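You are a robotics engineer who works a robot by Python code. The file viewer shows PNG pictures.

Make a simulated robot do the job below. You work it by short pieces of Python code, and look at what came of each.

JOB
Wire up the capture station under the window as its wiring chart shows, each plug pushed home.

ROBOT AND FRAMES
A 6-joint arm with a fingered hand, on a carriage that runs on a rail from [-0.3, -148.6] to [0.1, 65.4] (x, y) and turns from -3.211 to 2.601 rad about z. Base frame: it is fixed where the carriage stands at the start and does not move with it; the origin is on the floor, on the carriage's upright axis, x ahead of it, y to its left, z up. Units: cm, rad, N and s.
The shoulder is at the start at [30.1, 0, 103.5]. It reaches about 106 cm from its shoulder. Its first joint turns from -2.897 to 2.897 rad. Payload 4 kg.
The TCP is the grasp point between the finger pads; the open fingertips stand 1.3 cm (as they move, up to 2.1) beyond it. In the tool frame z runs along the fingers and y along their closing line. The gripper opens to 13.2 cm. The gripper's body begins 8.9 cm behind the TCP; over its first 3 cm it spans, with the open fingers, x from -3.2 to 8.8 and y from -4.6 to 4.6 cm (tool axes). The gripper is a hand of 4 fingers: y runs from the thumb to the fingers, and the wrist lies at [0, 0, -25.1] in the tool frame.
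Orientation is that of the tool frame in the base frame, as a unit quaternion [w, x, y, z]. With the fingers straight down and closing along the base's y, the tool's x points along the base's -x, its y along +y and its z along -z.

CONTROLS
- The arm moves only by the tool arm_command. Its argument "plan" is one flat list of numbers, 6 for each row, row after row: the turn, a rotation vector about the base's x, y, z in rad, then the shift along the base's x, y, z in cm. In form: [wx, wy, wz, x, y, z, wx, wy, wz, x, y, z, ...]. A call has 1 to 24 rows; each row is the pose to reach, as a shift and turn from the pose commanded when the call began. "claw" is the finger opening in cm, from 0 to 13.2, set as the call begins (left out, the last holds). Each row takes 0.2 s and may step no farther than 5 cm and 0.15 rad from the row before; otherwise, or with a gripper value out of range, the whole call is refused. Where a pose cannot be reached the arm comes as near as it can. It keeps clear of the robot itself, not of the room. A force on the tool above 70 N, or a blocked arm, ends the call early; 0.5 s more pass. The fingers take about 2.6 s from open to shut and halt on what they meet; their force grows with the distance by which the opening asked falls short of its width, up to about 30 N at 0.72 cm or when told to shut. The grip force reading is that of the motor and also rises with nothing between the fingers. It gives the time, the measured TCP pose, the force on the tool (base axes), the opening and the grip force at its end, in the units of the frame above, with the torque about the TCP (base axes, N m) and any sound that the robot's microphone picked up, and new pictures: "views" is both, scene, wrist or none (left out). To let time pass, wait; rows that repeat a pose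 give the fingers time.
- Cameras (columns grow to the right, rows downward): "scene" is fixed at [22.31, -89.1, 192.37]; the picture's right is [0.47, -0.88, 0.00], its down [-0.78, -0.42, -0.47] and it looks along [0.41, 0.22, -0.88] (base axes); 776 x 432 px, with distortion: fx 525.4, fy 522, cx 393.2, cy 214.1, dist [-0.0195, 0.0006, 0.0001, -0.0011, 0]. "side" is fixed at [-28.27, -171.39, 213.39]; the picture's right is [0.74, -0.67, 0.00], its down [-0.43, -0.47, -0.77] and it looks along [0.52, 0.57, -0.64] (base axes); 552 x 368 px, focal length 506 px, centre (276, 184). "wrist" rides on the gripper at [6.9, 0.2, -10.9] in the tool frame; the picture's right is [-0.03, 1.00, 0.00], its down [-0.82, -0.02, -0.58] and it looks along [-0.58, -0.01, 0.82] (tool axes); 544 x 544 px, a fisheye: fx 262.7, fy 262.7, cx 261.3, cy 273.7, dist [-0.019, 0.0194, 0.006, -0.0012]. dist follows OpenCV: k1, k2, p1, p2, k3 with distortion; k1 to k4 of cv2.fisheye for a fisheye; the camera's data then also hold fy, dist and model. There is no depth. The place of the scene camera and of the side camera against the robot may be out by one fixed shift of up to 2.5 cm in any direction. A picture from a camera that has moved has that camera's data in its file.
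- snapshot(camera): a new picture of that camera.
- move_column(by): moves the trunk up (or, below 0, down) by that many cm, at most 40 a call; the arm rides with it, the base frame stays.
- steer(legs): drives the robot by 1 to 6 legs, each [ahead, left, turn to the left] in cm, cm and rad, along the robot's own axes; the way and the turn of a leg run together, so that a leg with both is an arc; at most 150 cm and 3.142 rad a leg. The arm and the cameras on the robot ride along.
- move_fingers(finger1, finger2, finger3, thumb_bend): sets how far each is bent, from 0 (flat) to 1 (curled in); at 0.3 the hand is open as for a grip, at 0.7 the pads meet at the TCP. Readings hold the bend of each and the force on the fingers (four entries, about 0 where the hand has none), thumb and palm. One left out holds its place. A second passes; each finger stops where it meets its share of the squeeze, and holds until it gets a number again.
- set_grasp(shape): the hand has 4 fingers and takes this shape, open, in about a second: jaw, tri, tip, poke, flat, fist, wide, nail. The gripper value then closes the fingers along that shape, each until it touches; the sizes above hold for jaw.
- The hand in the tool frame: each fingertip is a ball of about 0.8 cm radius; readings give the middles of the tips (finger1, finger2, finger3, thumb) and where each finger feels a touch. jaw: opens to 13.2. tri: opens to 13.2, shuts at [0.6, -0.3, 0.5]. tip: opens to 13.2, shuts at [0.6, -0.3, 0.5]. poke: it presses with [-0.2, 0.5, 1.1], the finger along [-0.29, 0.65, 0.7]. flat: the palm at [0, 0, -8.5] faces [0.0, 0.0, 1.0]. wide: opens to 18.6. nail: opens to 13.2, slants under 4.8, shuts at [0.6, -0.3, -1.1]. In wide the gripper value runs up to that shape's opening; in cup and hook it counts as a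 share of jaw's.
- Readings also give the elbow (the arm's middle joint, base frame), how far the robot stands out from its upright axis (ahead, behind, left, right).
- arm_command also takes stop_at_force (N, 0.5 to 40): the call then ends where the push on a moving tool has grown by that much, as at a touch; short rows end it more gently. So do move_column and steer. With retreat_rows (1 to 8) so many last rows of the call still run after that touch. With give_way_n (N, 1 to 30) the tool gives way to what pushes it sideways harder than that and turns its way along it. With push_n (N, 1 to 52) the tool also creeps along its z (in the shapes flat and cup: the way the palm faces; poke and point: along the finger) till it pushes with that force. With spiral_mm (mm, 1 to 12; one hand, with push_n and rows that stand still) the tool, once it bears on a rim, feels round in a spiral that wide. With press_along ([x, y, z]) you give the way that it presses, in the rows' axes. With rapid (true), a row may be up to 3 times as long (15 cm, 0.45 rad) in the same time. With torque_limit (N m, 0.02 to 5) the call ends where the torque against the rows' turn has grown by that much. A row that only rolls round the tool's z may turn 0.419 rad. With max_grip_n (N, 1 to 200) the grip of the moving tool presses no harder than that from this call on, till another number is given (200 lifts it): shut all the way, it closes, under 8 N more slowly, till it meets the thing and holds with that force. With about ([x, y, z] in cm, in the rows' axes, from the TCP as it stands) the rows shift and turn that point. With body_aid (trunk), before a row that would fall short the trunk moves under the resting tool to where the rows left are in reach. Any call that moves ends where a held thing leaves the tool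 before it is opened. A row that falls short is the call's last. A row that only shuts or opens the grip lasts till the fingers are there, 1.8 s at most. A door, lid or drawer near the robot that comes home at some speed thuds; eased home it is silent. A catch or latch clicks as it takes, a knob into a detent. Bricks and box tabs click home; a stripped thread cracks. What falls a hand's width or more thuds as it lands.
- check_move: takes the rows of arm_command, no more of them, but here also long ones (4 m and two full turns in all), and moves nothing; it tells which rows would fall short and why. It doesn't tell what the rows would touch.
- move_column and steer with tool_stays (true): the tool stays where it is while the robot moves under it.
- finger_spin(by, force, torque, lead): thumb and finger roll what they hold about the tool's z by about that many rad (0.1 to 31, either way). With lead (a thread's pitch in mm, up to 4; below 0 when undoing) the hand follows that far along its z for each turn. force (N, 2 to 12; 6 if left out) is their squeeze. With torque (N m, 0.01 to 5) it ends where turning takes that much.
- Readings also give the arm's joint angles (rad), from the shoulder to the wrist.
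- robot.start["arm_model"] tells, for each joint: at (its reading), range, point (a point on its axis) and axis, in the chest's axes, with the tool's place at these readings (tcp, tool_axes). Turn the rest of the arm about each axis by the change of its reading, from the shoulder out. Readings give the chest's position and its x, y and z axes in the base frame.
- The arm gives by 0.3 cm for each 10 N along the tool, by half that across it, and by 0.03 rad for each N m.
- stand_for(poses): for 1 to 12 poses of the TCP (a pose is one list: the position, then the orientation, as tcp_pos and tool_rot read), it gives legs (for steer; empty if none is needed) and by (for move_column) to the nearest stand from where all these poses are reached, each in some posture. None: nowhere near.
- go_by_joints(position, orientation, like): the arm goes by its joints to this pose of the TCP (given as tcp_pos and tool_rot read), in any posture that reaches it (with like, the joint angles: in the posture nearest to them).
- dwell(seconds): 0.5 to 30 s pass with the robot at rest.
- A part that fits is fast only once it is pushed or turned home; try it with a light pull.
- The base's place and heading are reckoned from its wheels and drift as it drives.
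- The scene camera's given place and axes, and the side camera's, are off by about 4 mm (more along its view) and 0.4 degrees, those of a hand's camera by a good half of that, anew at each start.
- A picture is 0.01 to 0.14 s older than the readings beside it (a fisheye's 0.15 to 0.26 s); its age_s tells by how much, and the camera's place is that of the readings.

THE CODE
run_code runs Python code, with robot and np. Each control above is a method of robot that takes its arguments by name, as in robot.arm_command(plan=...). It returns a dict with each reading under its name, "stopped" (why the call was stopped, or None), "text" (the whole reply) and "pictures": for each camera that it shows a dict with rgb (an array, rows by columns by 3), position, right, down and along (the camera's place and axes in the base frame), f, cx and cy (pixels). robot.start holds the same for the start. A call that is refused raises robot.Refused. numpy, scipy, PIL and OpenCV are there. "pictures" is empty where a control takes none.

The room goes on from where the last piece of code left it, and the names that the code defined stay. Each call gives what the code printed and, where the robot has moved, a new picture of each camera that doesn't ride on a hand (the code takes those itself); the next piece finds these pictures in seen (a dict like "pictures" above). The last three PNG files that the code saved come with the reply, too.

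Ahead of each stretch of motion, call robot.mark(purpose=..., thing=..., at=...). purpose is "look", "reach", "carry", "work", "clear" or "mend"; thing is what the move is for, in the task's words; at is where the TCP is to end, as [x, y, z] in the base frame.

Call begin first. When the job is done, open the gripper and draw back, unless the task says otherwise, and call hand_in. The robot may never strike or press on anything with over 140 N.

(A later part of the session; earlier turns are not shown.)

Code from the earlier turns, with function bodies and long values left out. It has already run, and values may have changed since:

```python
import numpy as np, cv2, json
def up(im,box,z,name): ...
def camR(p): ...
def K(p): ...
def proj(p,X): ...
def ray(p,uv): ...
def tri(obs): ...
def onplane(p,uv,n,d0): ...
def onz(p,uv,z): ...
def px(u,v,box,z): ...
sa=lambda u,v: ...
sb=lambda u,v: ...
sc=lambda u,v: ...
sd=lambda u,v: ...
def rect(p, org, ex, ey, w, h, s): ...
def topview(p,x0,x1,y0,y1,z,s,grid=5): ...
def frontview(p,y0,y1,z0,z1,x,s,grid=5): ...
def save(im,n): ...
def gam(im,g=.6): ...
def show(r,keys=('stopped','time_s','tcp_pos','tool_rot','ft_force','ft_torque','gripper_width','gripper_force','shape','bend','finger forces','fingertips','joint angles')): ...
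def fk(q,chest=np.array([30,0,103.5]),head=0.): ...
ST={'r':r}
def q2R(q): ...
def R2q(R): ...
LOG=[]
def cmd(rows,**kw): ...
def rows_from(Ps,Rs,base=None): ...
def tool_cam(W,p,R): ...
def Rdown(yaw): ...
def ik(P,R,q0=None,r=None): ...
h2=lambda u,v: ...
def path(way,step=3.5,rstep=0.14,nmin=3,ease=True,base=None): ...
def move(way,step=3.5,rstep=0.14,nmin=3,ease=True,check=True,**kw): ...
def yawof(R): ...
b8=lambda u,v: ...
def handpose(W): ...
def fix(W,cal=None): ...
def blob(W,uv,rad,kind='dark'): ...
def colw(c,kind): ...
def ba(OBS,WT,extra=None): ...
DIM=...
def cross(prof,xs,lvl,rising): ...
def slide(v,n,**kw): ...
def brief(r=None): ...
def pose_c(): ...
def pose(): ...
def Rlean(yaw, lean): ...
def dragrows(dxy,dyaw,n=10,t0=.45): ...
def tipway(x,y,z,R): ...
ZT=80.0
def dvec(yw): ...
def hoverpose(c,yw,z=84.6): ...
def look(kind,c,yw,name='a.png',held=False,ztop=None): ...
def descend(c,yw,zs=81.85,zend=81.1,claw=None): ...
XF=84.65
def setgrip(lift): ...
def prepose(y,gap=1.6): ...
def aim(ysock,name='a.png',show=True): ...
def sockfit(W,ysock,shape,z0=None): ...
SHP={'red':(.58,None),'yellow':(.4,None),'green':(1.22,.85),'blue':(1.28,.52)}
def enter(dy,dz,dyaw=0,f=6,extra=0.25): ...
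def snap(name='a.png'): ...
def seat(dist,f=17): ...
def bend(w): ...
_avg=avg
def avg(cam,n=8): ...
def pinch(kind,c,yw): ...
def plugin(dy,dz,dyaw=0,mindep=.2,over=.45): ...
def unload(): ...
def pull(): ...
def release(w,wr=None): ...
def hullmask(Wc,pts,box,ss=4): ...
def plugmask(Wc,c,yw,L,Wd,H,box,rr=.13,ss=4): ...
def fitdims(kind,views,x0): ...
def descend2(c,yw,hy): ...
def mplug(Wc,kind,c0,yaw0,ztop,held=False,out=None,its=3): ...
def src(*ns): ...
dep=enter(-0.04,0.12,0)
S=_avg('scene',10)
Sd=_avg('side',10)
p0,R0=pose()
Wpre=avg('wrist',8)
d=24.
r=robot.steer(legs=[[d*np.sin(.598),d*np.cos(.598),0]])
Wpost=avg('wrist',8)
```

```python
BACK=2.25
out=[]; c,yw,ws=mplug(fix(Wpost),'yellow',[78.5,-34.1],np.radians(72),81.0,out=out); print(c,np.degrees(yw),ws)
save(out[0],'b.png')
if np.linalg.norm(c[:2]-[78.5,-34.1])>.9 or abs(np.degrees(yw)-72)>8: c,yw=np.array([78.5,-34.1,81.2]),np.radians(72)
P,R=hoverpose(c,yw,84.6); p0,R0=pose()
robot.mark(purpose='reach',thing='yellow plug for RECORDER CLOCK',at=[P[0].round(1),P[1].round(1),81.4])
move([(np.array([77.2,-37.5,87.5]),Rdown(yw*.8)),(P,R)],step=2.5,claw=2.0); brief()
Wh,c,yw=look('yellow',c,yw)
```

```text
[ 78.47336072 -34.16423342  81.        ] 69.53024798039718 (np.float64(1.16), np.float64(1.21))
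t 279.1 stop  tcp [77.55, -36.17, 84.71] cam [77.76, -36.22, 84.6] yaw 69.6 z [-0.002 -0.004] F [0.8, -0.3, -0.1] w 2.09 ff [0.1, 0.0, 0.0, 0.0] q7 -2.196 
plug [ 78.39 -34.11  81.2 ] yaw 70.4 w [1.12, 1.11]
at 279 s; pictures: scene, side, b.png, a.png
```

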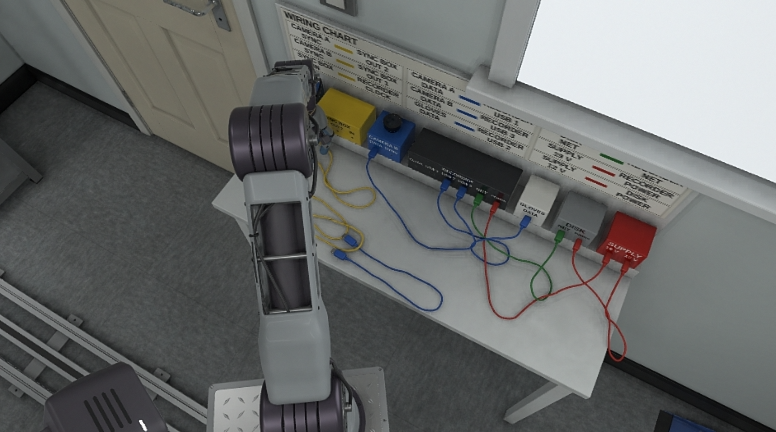

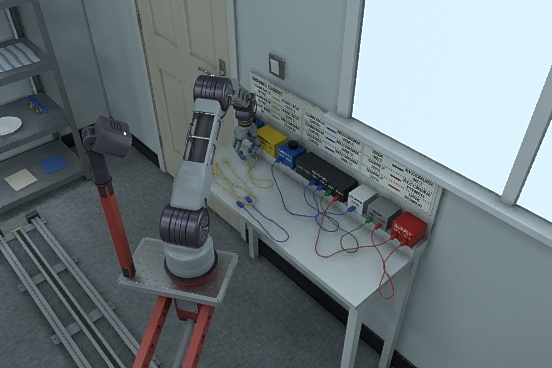

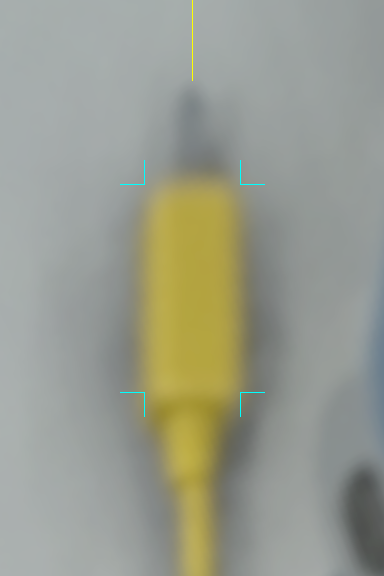

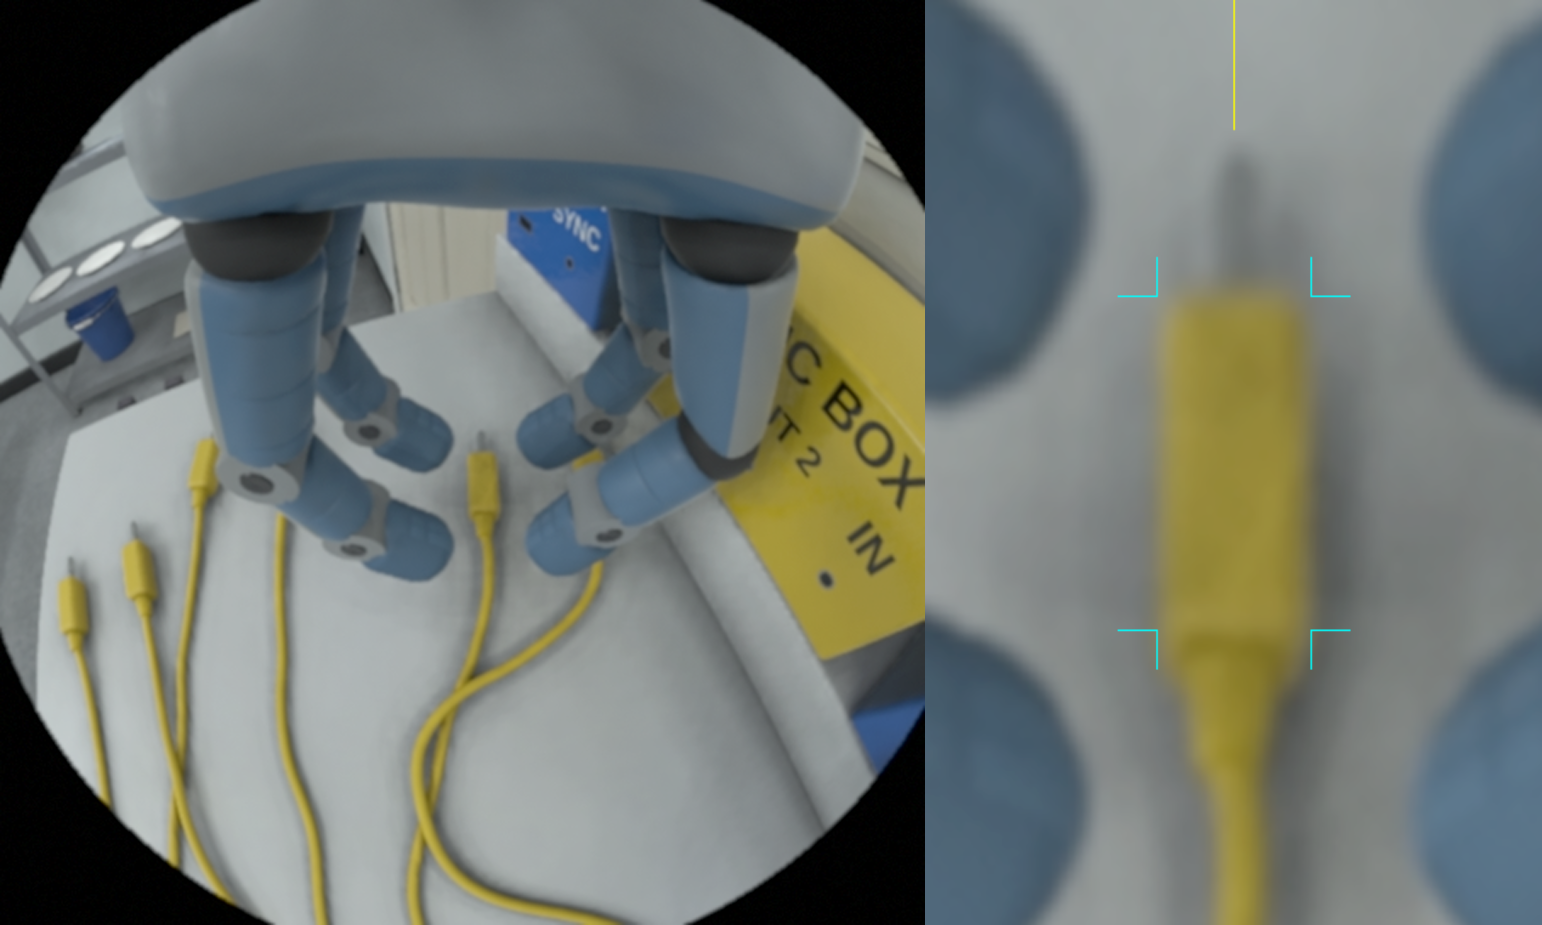

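```python
vis=fitdims('yellow',[(Wh,c,yw),(Wpost,c,yw)],[2.6,1.2,1.2])
save(np.hstack(vis),'b.png')
ims=[]
for Wx in (Wh,Wpost):
    d=dvec(yw);n=np.array([-d[1],d[0],0]); cc=np.array([c[0],c[1],80.57])
    im=gam(rect(fix(Wx),cc+4*d+1.5*n,-n,-d,3,7,110),.7).copy()
    for a in np.arange(-2,4,.5):
        v=int((4-a)*110); cv2.line(im,(0,v),(30,v),(0,255,255),1); cv2.putText(im,'%g'%a,(32,v+4),0,.4,(0,255,255),1)
    ims.append(im)
save(np.hstack(ims),'c.png')
```

```text
yellow [ 2.58  1.04  0.95  0.08  0.14  0.    0.17 -0.07 -0.01]
at 279 s; pictures: b.png, c.png
```

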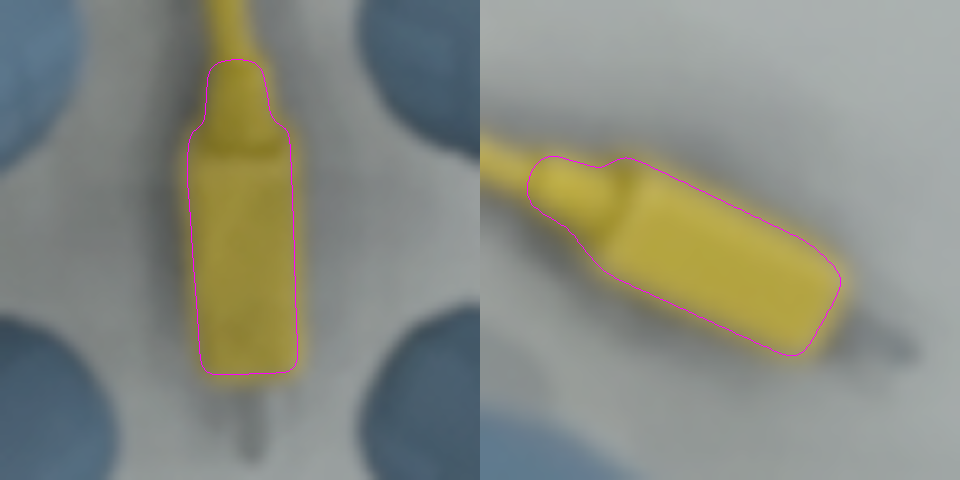

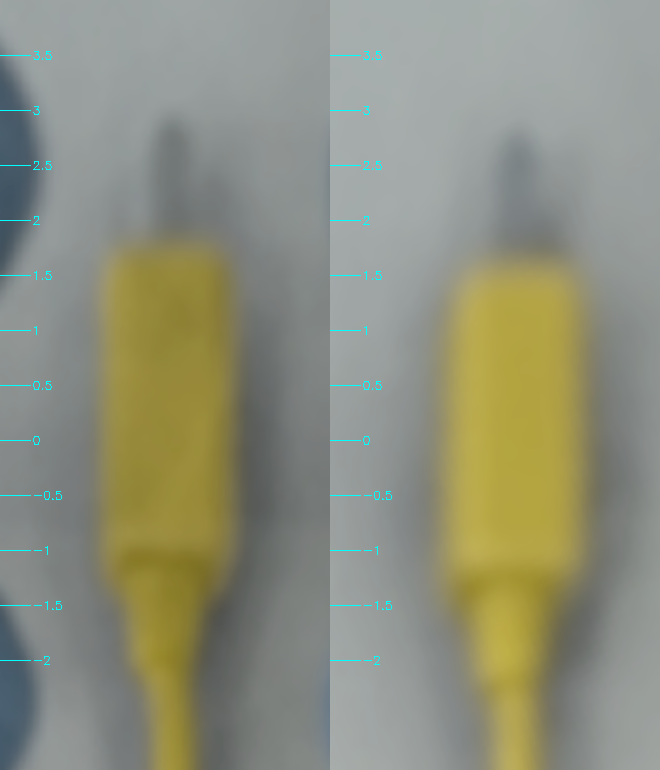

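```python
DIM['yellow'].update(W=1.1,H=1.1,pin=1.5)
c,yw,ws=mplug(fix(Wh),'yellow',c,yw,ZT+1.1); print(c,np.degrees(yw),ws)
descend(c,yw); unload()
ok=pinch('yellow',c,yw); print(ok)
seen_=set()
for rows,kw,r in LOG:
    if r['finger forces'][1]>6 and r['finger forces'][2]>6:
        f=r['fingertips']; k=round(f[1][1]-f[2][1],1)
        if k not in seen_: seen_.add(k); print(r['time_s'],round(f[1][1]-f[2][1],2),f[1][2],f[2][2],r['finger forces'][1:3])
```

```text
[ 78.42070626 -34.03946036  81.1       ] 70.41850294703963 (np.float64(1.12), np.float64(1.12))
t 282.3 stop stopped in row 13: the force on the tool changed by as much  tcp [77.74, -36.21, 81.34] cam [77.76, -36.17, 81.49] yaw 70.1 z [0.006 0.002] F [-0.6, -0.2, 1.4] w 2.09 ff [0.0, 0.4, 0.0, 0.1] q7 -2.203 
touch [None, [-1.56, 1.6, 1.4], None, None]
t 283.2 stop  tcp [77.74, -36.2, 81.32] cam [77.76, -36.16, 81.47] yaw 70.0 z [ 0.006 -0.001] F [-0.18, 0.05, 0.33] w 2.03 ff [0.2, 9.2, 9.4, 0.0] q7 -2.201 
[[1.77, 1.67, 0.47], [-1.79, 1.22, 0.3], [-1.8, -1.13, 0.14], [1.7, -1.82, 0.39]] [None, [-1.86, 0.54, 0.32], [-1.78, -0.61, 0.18], None]
before [-2.25  0.01  0.32] dyaw -0.5 after [-2.42  0.03  0.32] dyaw -0.2 [1.11, 1.13]
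zpick 81.40 lift 0.17
grip [-2.24  0.04  0.13] zaxis 0.68 dyaw -0.2
True
26.8 2.25 0.41 0.36 [18.1, 18.2]
33.7 2.38 0.51 0.58 [9.8, 9.8]
134.1 2.66 0.3 0.3 [9.5, 9.5]
153.6 2.64 0.15 0.4 [10.4, 10.3]
156.9 2.82 0.23 0.3 [10.8, 10.0]
at 283 s; pictures: scene, side, c.png
```

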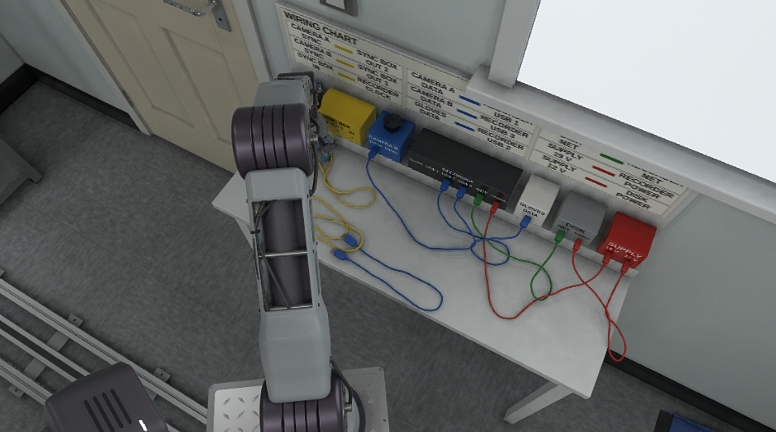

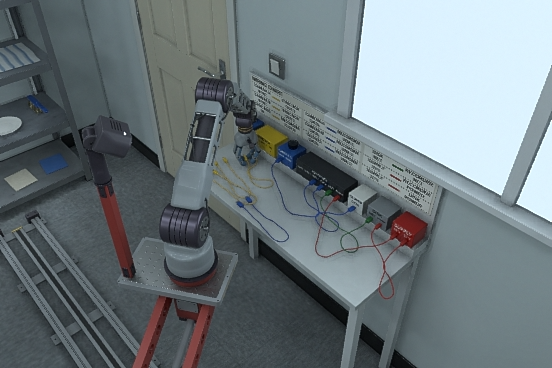

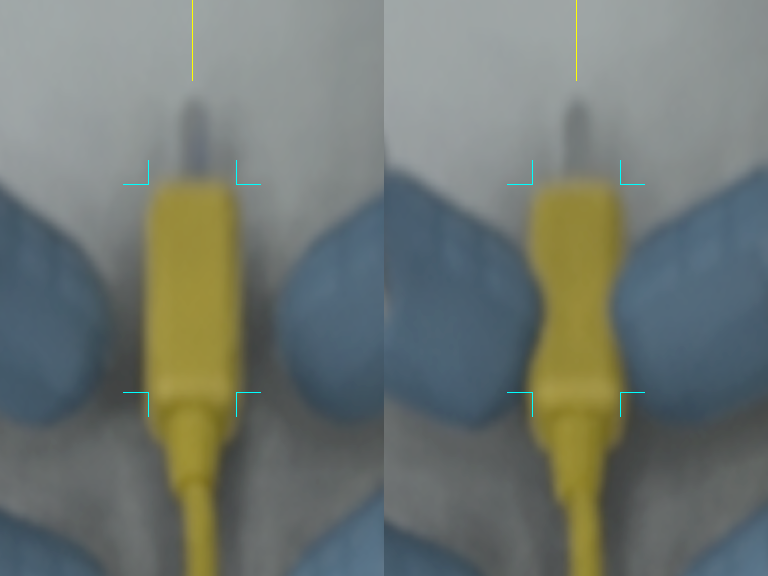

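```python
P,R=prepose(-61.5,1.8); p0,R0=pose()
robot.mark(purpose='carry',thing='yellow plug to RECORDER CLOCK',at=P.round(1).tolist())
move([(p0+[-.6,0,2.8],R0),(np.array([72.5,-41,87.5]),Rdown(np.radians(45))),(np.array([72.5,-54,88.3]),Rdown(np.radians(10))),(np.array([75.2,-61,87.2]),R),(P,R)],step=2.6); brief()
W=aim(-61.5); ys,zs=sockfit(W,-61.5,SHP['yellow'])
```

```text
t 287.2 stop  tcp [77.86, -61.63, 86.79] cam [77.98, -61.6, 86.87] yaw 0.3 z [ 0.004 -0.002] F [0.2, 0.0, -0.7] w 2.03 ff [0.0, 9.3, 9.3, 0.0] q7 -1.386 
in tool [-2.29  0.    0.15] was [-2.24  0.04  0.13] plug yaw -0.4 [1.09, 1.09]
tip [ 82.99 -61.61  86.15] hand [ 77.91 -61.6   86.83] [ 77.91 -61.6   86.83]
socket y -61.26 z(on XF) 86.32 score 296
at 288 s; pictures: scene, side, a.png, b.png
```

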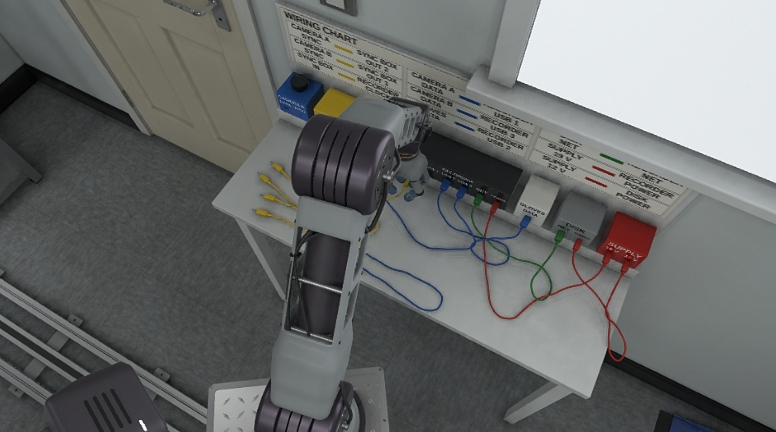

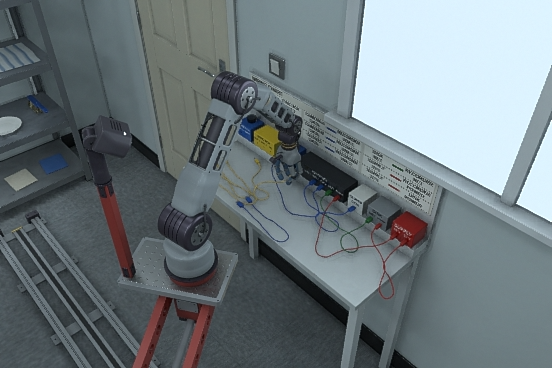

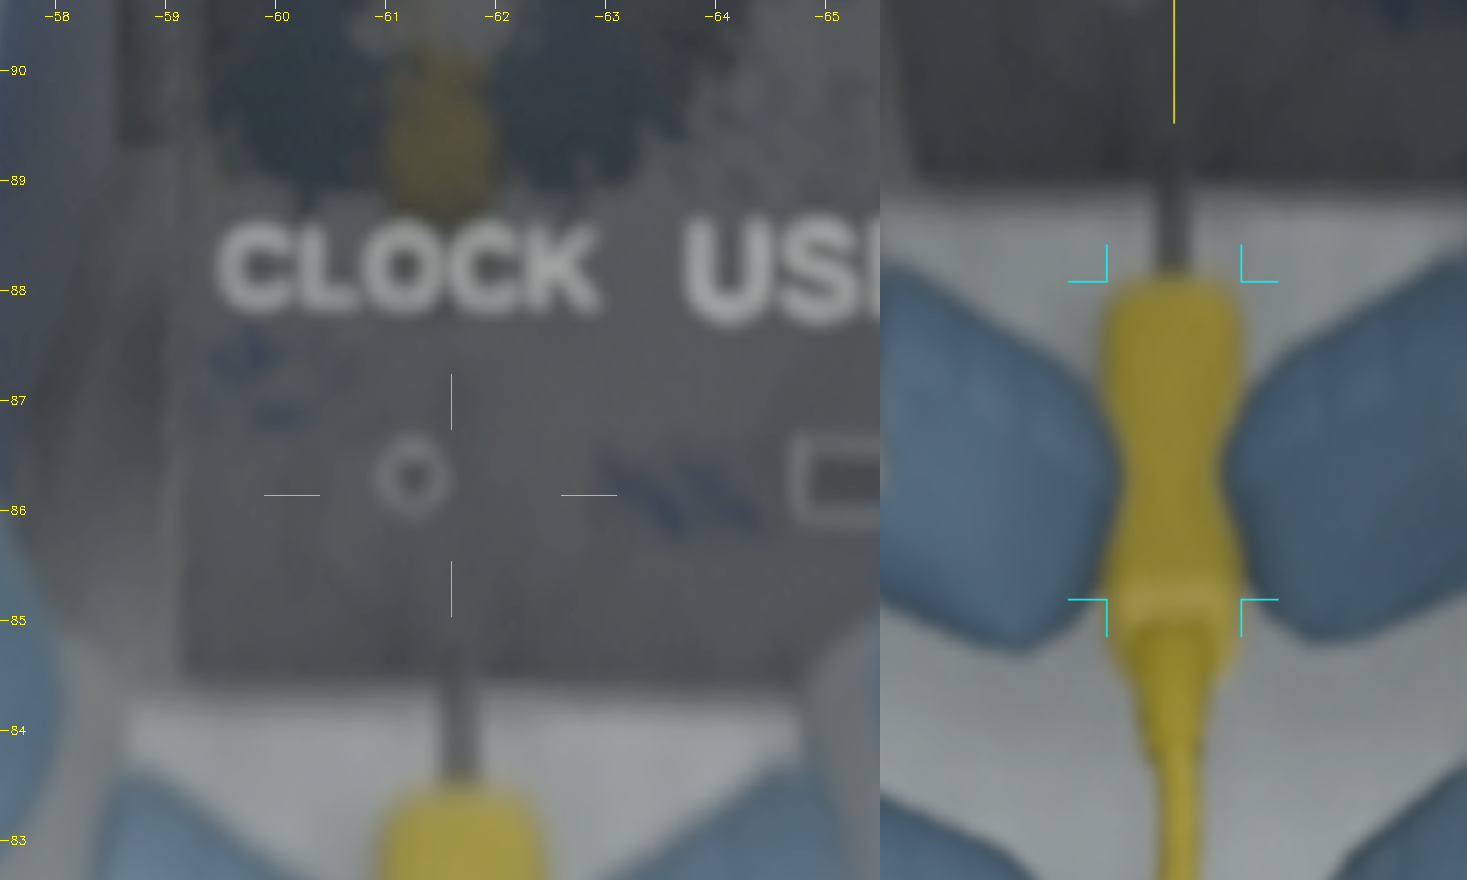

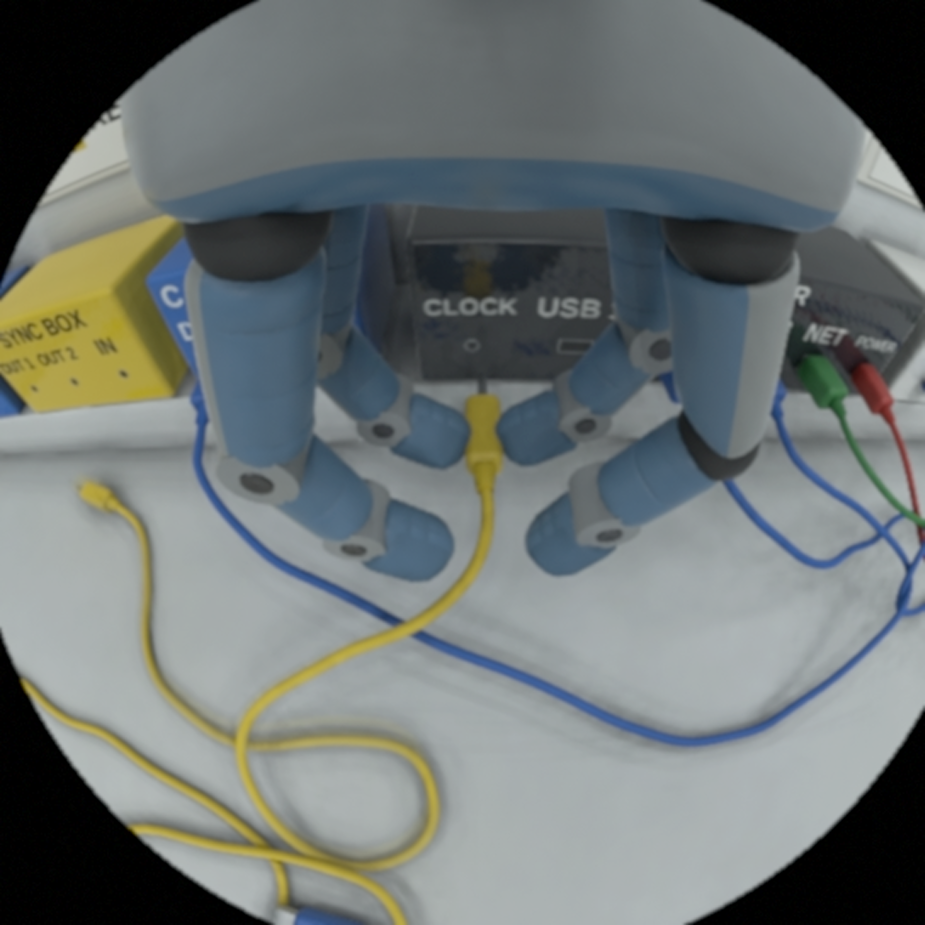

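```python
robot.mark(purpose='work',thing='yellow plug into RECORDER CLOCK',at=[81.1,-61.25,86.85])
r=slide([1.2,.36,.03],4,stop_at_force=4); brief()
W=aim(-61.3); ys,zs=sockfit(W,-61.3,SHP['yellow']); snap('b.png')
```

```text
t 289.3 stop  tcp [78.91, -61.25, 86.9] cam [78.98, -61.23, 86.82] yaw 0.3 z [ 0.008 -0.004] F [0.2, 0.7, 0.0] w 2.03 ff [0.1, 9.4, 9.3, 0.0] q7 -1.382 
in tool [-2.32  0.    0.15] was [-2.24  0.04  0.13] plug yaw -0.6 [1.09, 1.09]
tip [ 84.07 -61.26  86.18] hand [ 78.94 -61.24  86.86] [ 78.94 -61.24  86.86]
socket y -61.24 z(on XF) 86.42 score 238
at 289 s; pictures: scene, side, a.png, b.png
```

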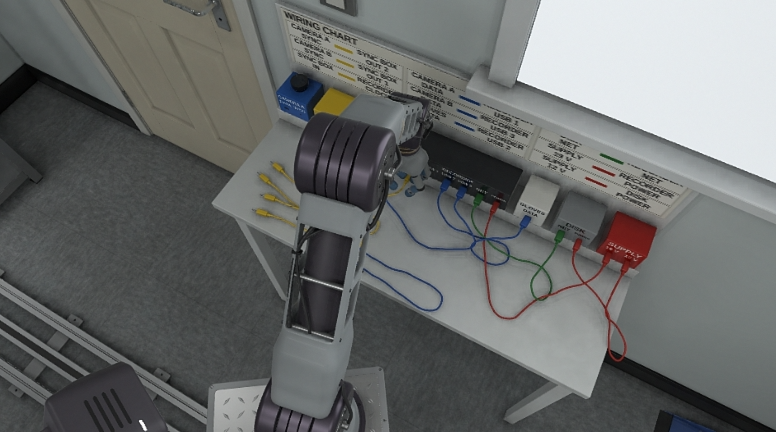

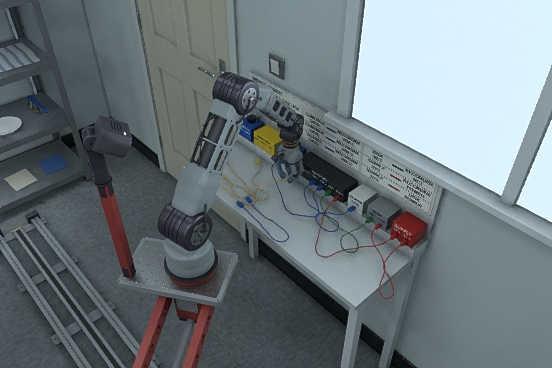

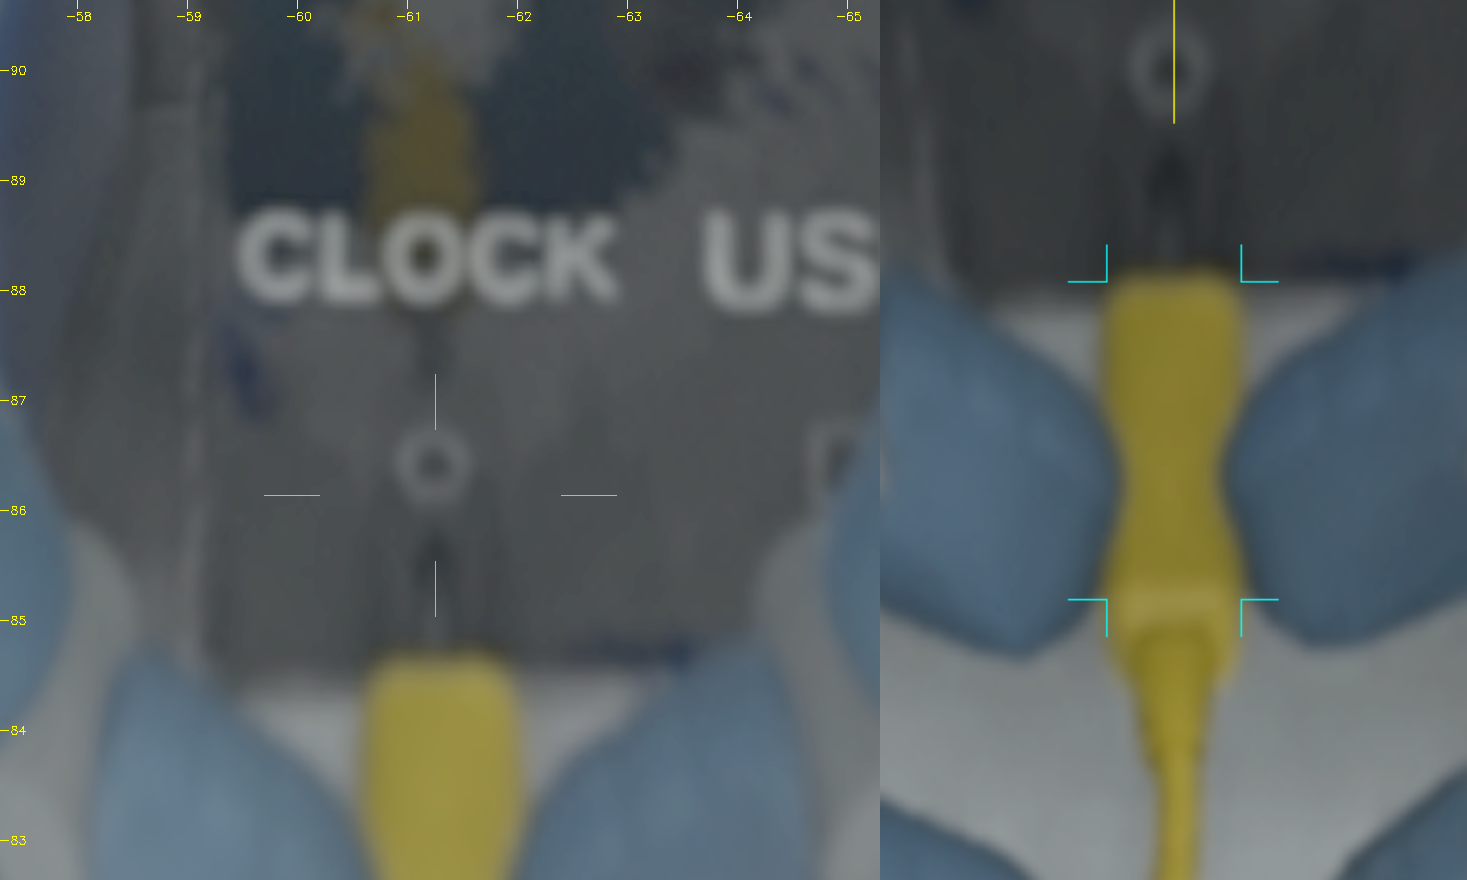

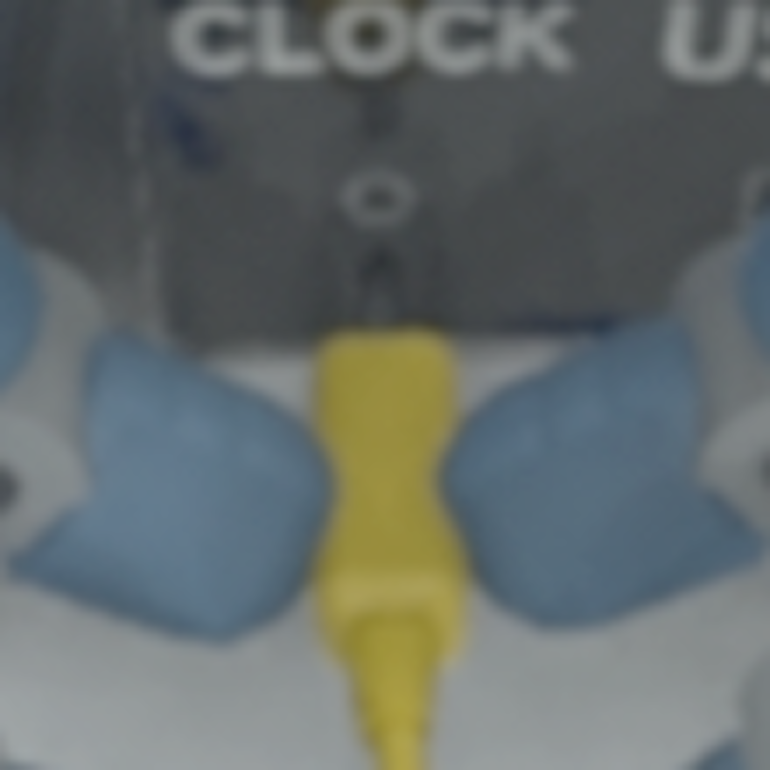

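```python
ok=plugin(0.02,0.0,np.radians(.4),mindep=.3,over=.45); print(ok)
```

```text
t 292.9 stop stopped in row 16: the force on the tool changed by as much  tcp [80.55, -61.12, 86.87] cam [80.6, -61.2, 86.88] yaw 0.6 z [0.004 0.002] F [-1.4, -0.1, 0.1] w 2.03 ff [0.0, 9.3, 9.9, 0.1] q7 -1.401 
gap was 0.58 depth 1.05 of 1.50
t 295.2 stop  tcp [81.07, -61.21, 86.89] cam [81.14, -61.31, 86.79] yaw 0.7 z [ 0.    -0.002] F [-10.8, -1.3, 0.5] w 2.03 ff [0.0, 9.4, 10.4, 0.0] q7 -1.403 HEARD snap
depth 1.58 [-10.8, -1.3, 0.5]
t 296.0 stop  tcp [81.06, -61.22, 86.85] cam [81.02, -61.39, 86.83] yaw 0.7 z [0.006 0.002] F [3.86, -0.35, -1.06] w 2.03 ff [0.1, 9.5, 9.9, 0.0] q7 -1.403 
True
at 296 s; pictures: scene, side, a.png, b.png
```

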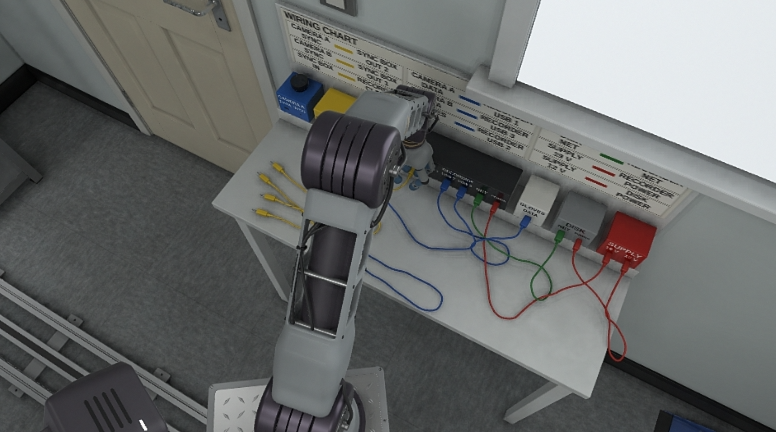

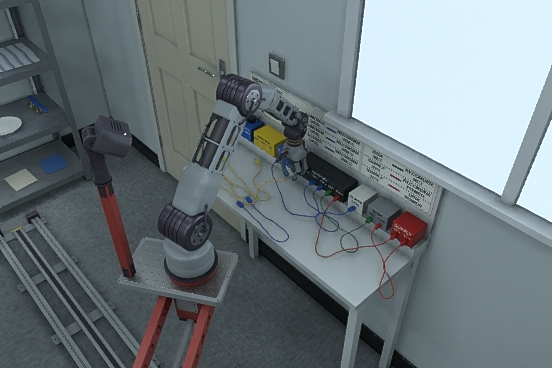

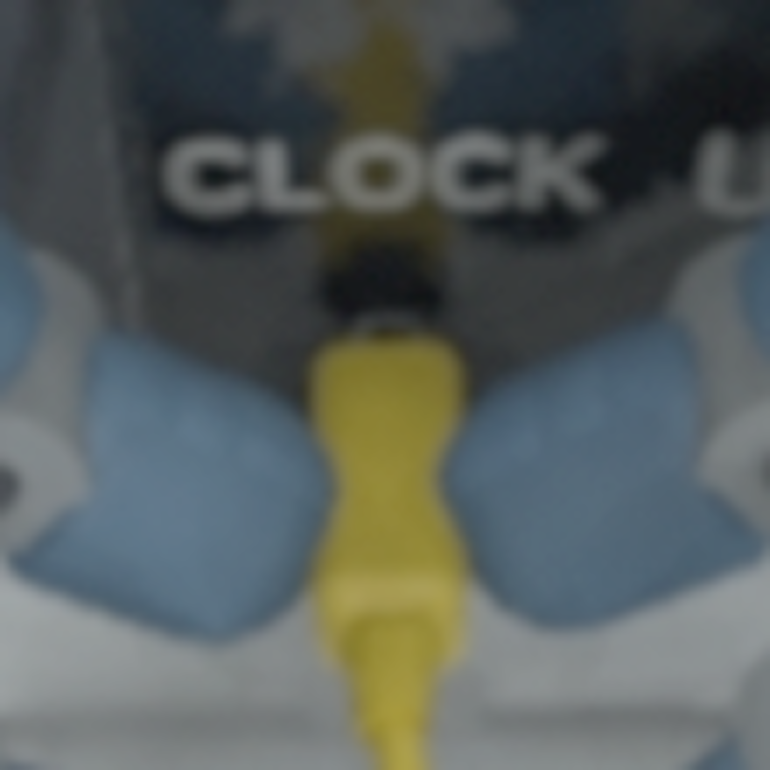

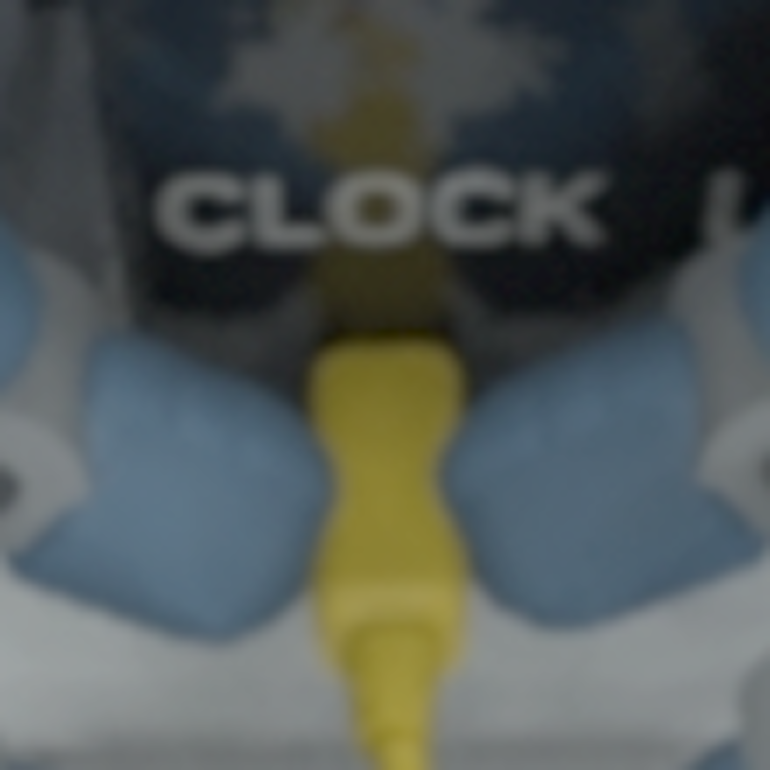

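```python
robot.mark(purpose='clear',thing='yellow plug in RECORDER CLOCK',at=[77.8,-60,90.6])
release(1.95)
p0,R0=pose()
move([(p0+[-.3,0,2],R0),(p0+[-3.2,1.2,3.8],R0)],step=2.0,nmin=3); brief()
W=avg('wrist',10); Wc=fix(W)
save(gam(topview(Wc,55,88,-70,-22,80.6,26,1),.7),'a.png')
Sd=_avg('side',10); save(gam(topview(Sd,55,88,-70,-22,83.3,26),.75),'b.png')
save(cv2.resize(gam(W['rgb'],.75)[::-1,::-1],None,fx=1.7,fy=1.7,interpolation=cv2.INTER_CUBIC),'c.png')
```

```text
t 297.1 stop  tcp [80.89, -61.32, 86.84] cam [80.89, -61.26, 86.7] yaw 0.7 z [0.006 0.002] F [0.83, 0.06, -0.28] w 2.04 ff [0.1, 0.0, 0.0, 0.0] q7 -1.403 
[[1.77, 1.67, 0.47], [-1.82, 1.8, 0.48], [-1.81, -1.86, 0.35], [1.7, -1.82, 0.39]]
t 298.2 stop  tcp [77.59, -60.03, 90.66] cam [77.76, -60.07, 90.63] yaw 0.7 z [0.006 0.002] F [0.0, -0.1, -0.9] w 2.04 ff [0.0, 0.0, 0.0, 0.1] q7 -1.368
at 298 s; pictures: scene, side, a.png, b.png, c.png
```

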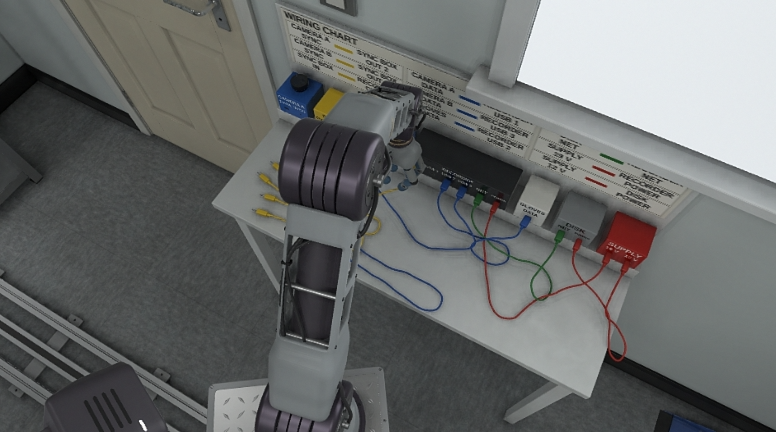

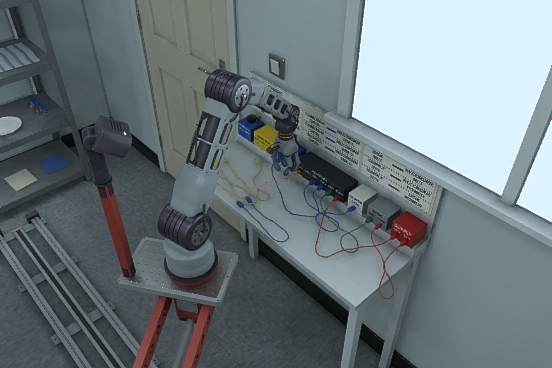

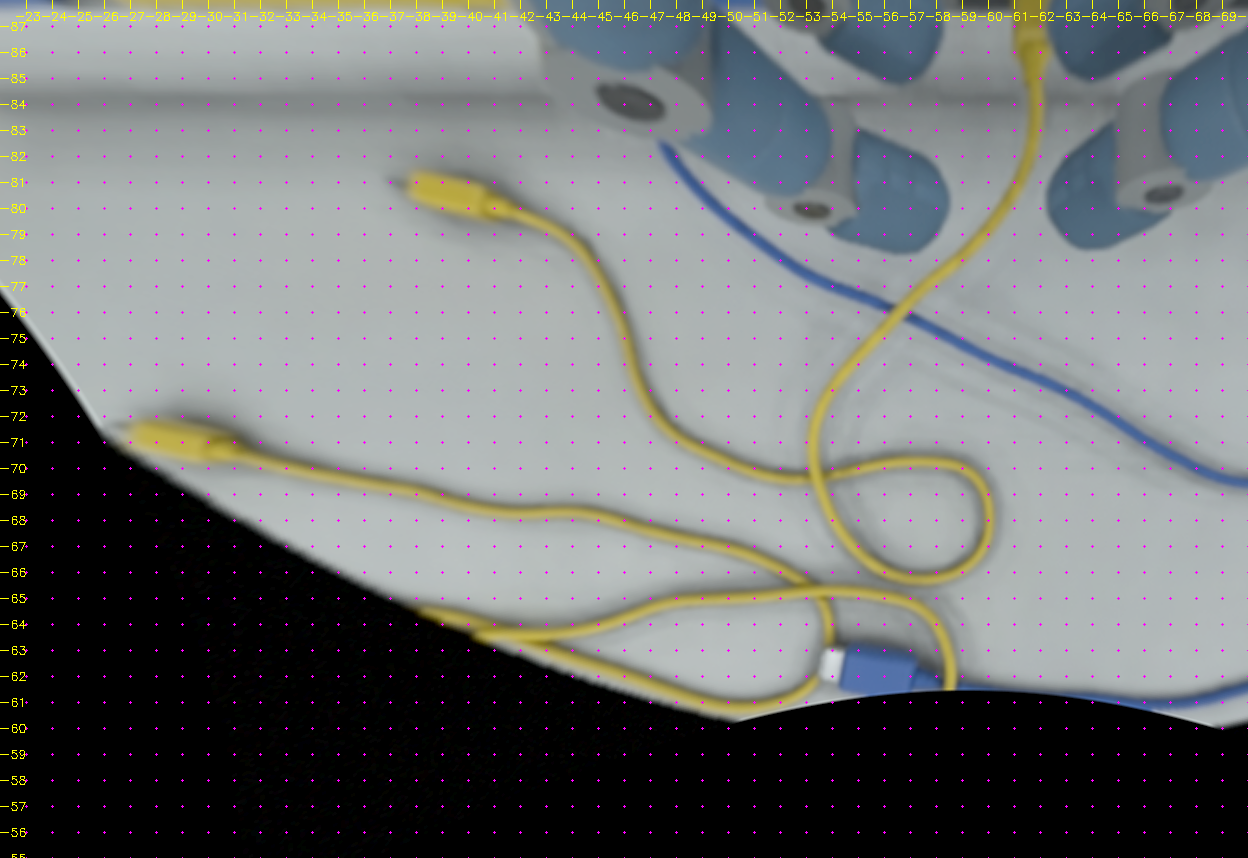

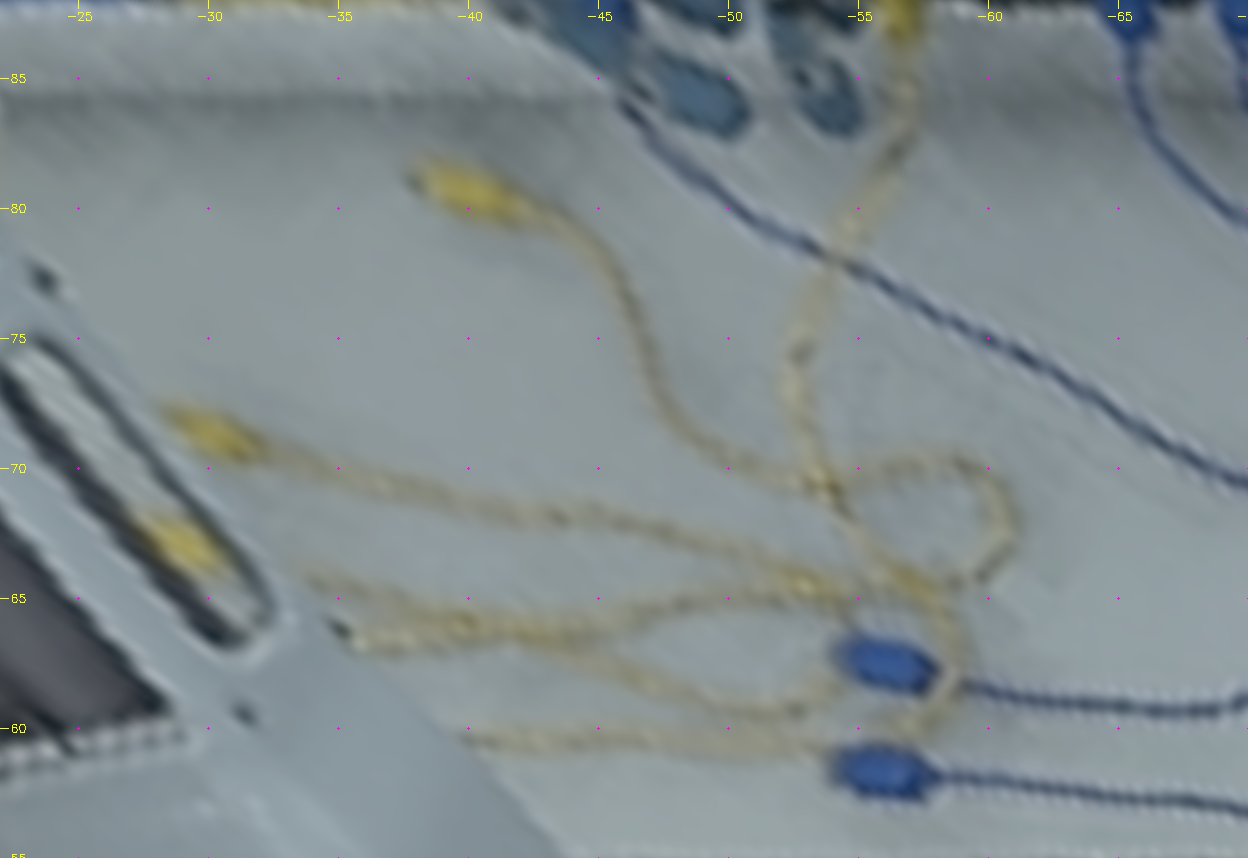

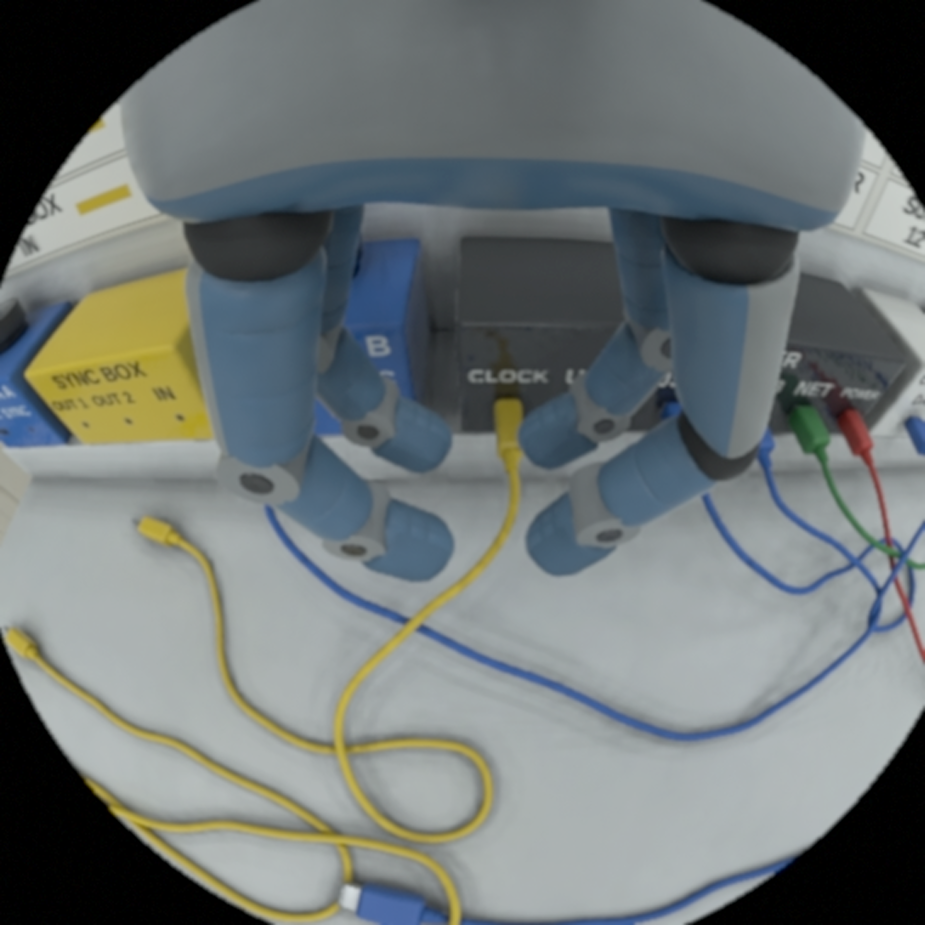

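```python
RL=Rlean(np.radians(-10),np.radians(3))
P=np.array([80.3,-39.7,85.0])
robot.mark(purpose='reach',thing='yellow plug by the shelf',at=[80.4,-39.7,81.6])
move([(np.array([77.8,-47,90.0]),RL),(np.array([79.2,-40.8,87.5]),RL),(P,RL)],step=3.2,claw=0.4); brief()
W=avg('wrist',6); Wc=fix(W)
save(gam(topview(Wc,73,87,-47,-31,81.0,60,1),.7),'a.png')
save(cv2.resize(gam(W['rgb'],.75)[::-1,::-1],None,fx=1.7,fy=1.7,interpolation=cv2.INTER_CUBIC),'c.png')
```

```text
t 300.2 stop  tcp [80.24, -39.69, 85.06] cam [80.39, -39.73, 84.9] yaw -10.2 z [ 0.051 -0.009] F [-0.2, 0.7, -0.5] w 0.31 ff [0.0, 0.0, 0.0, 0.0] q7 -0.833
at 300 s; pictures: scene, side, a.png, c.png
```

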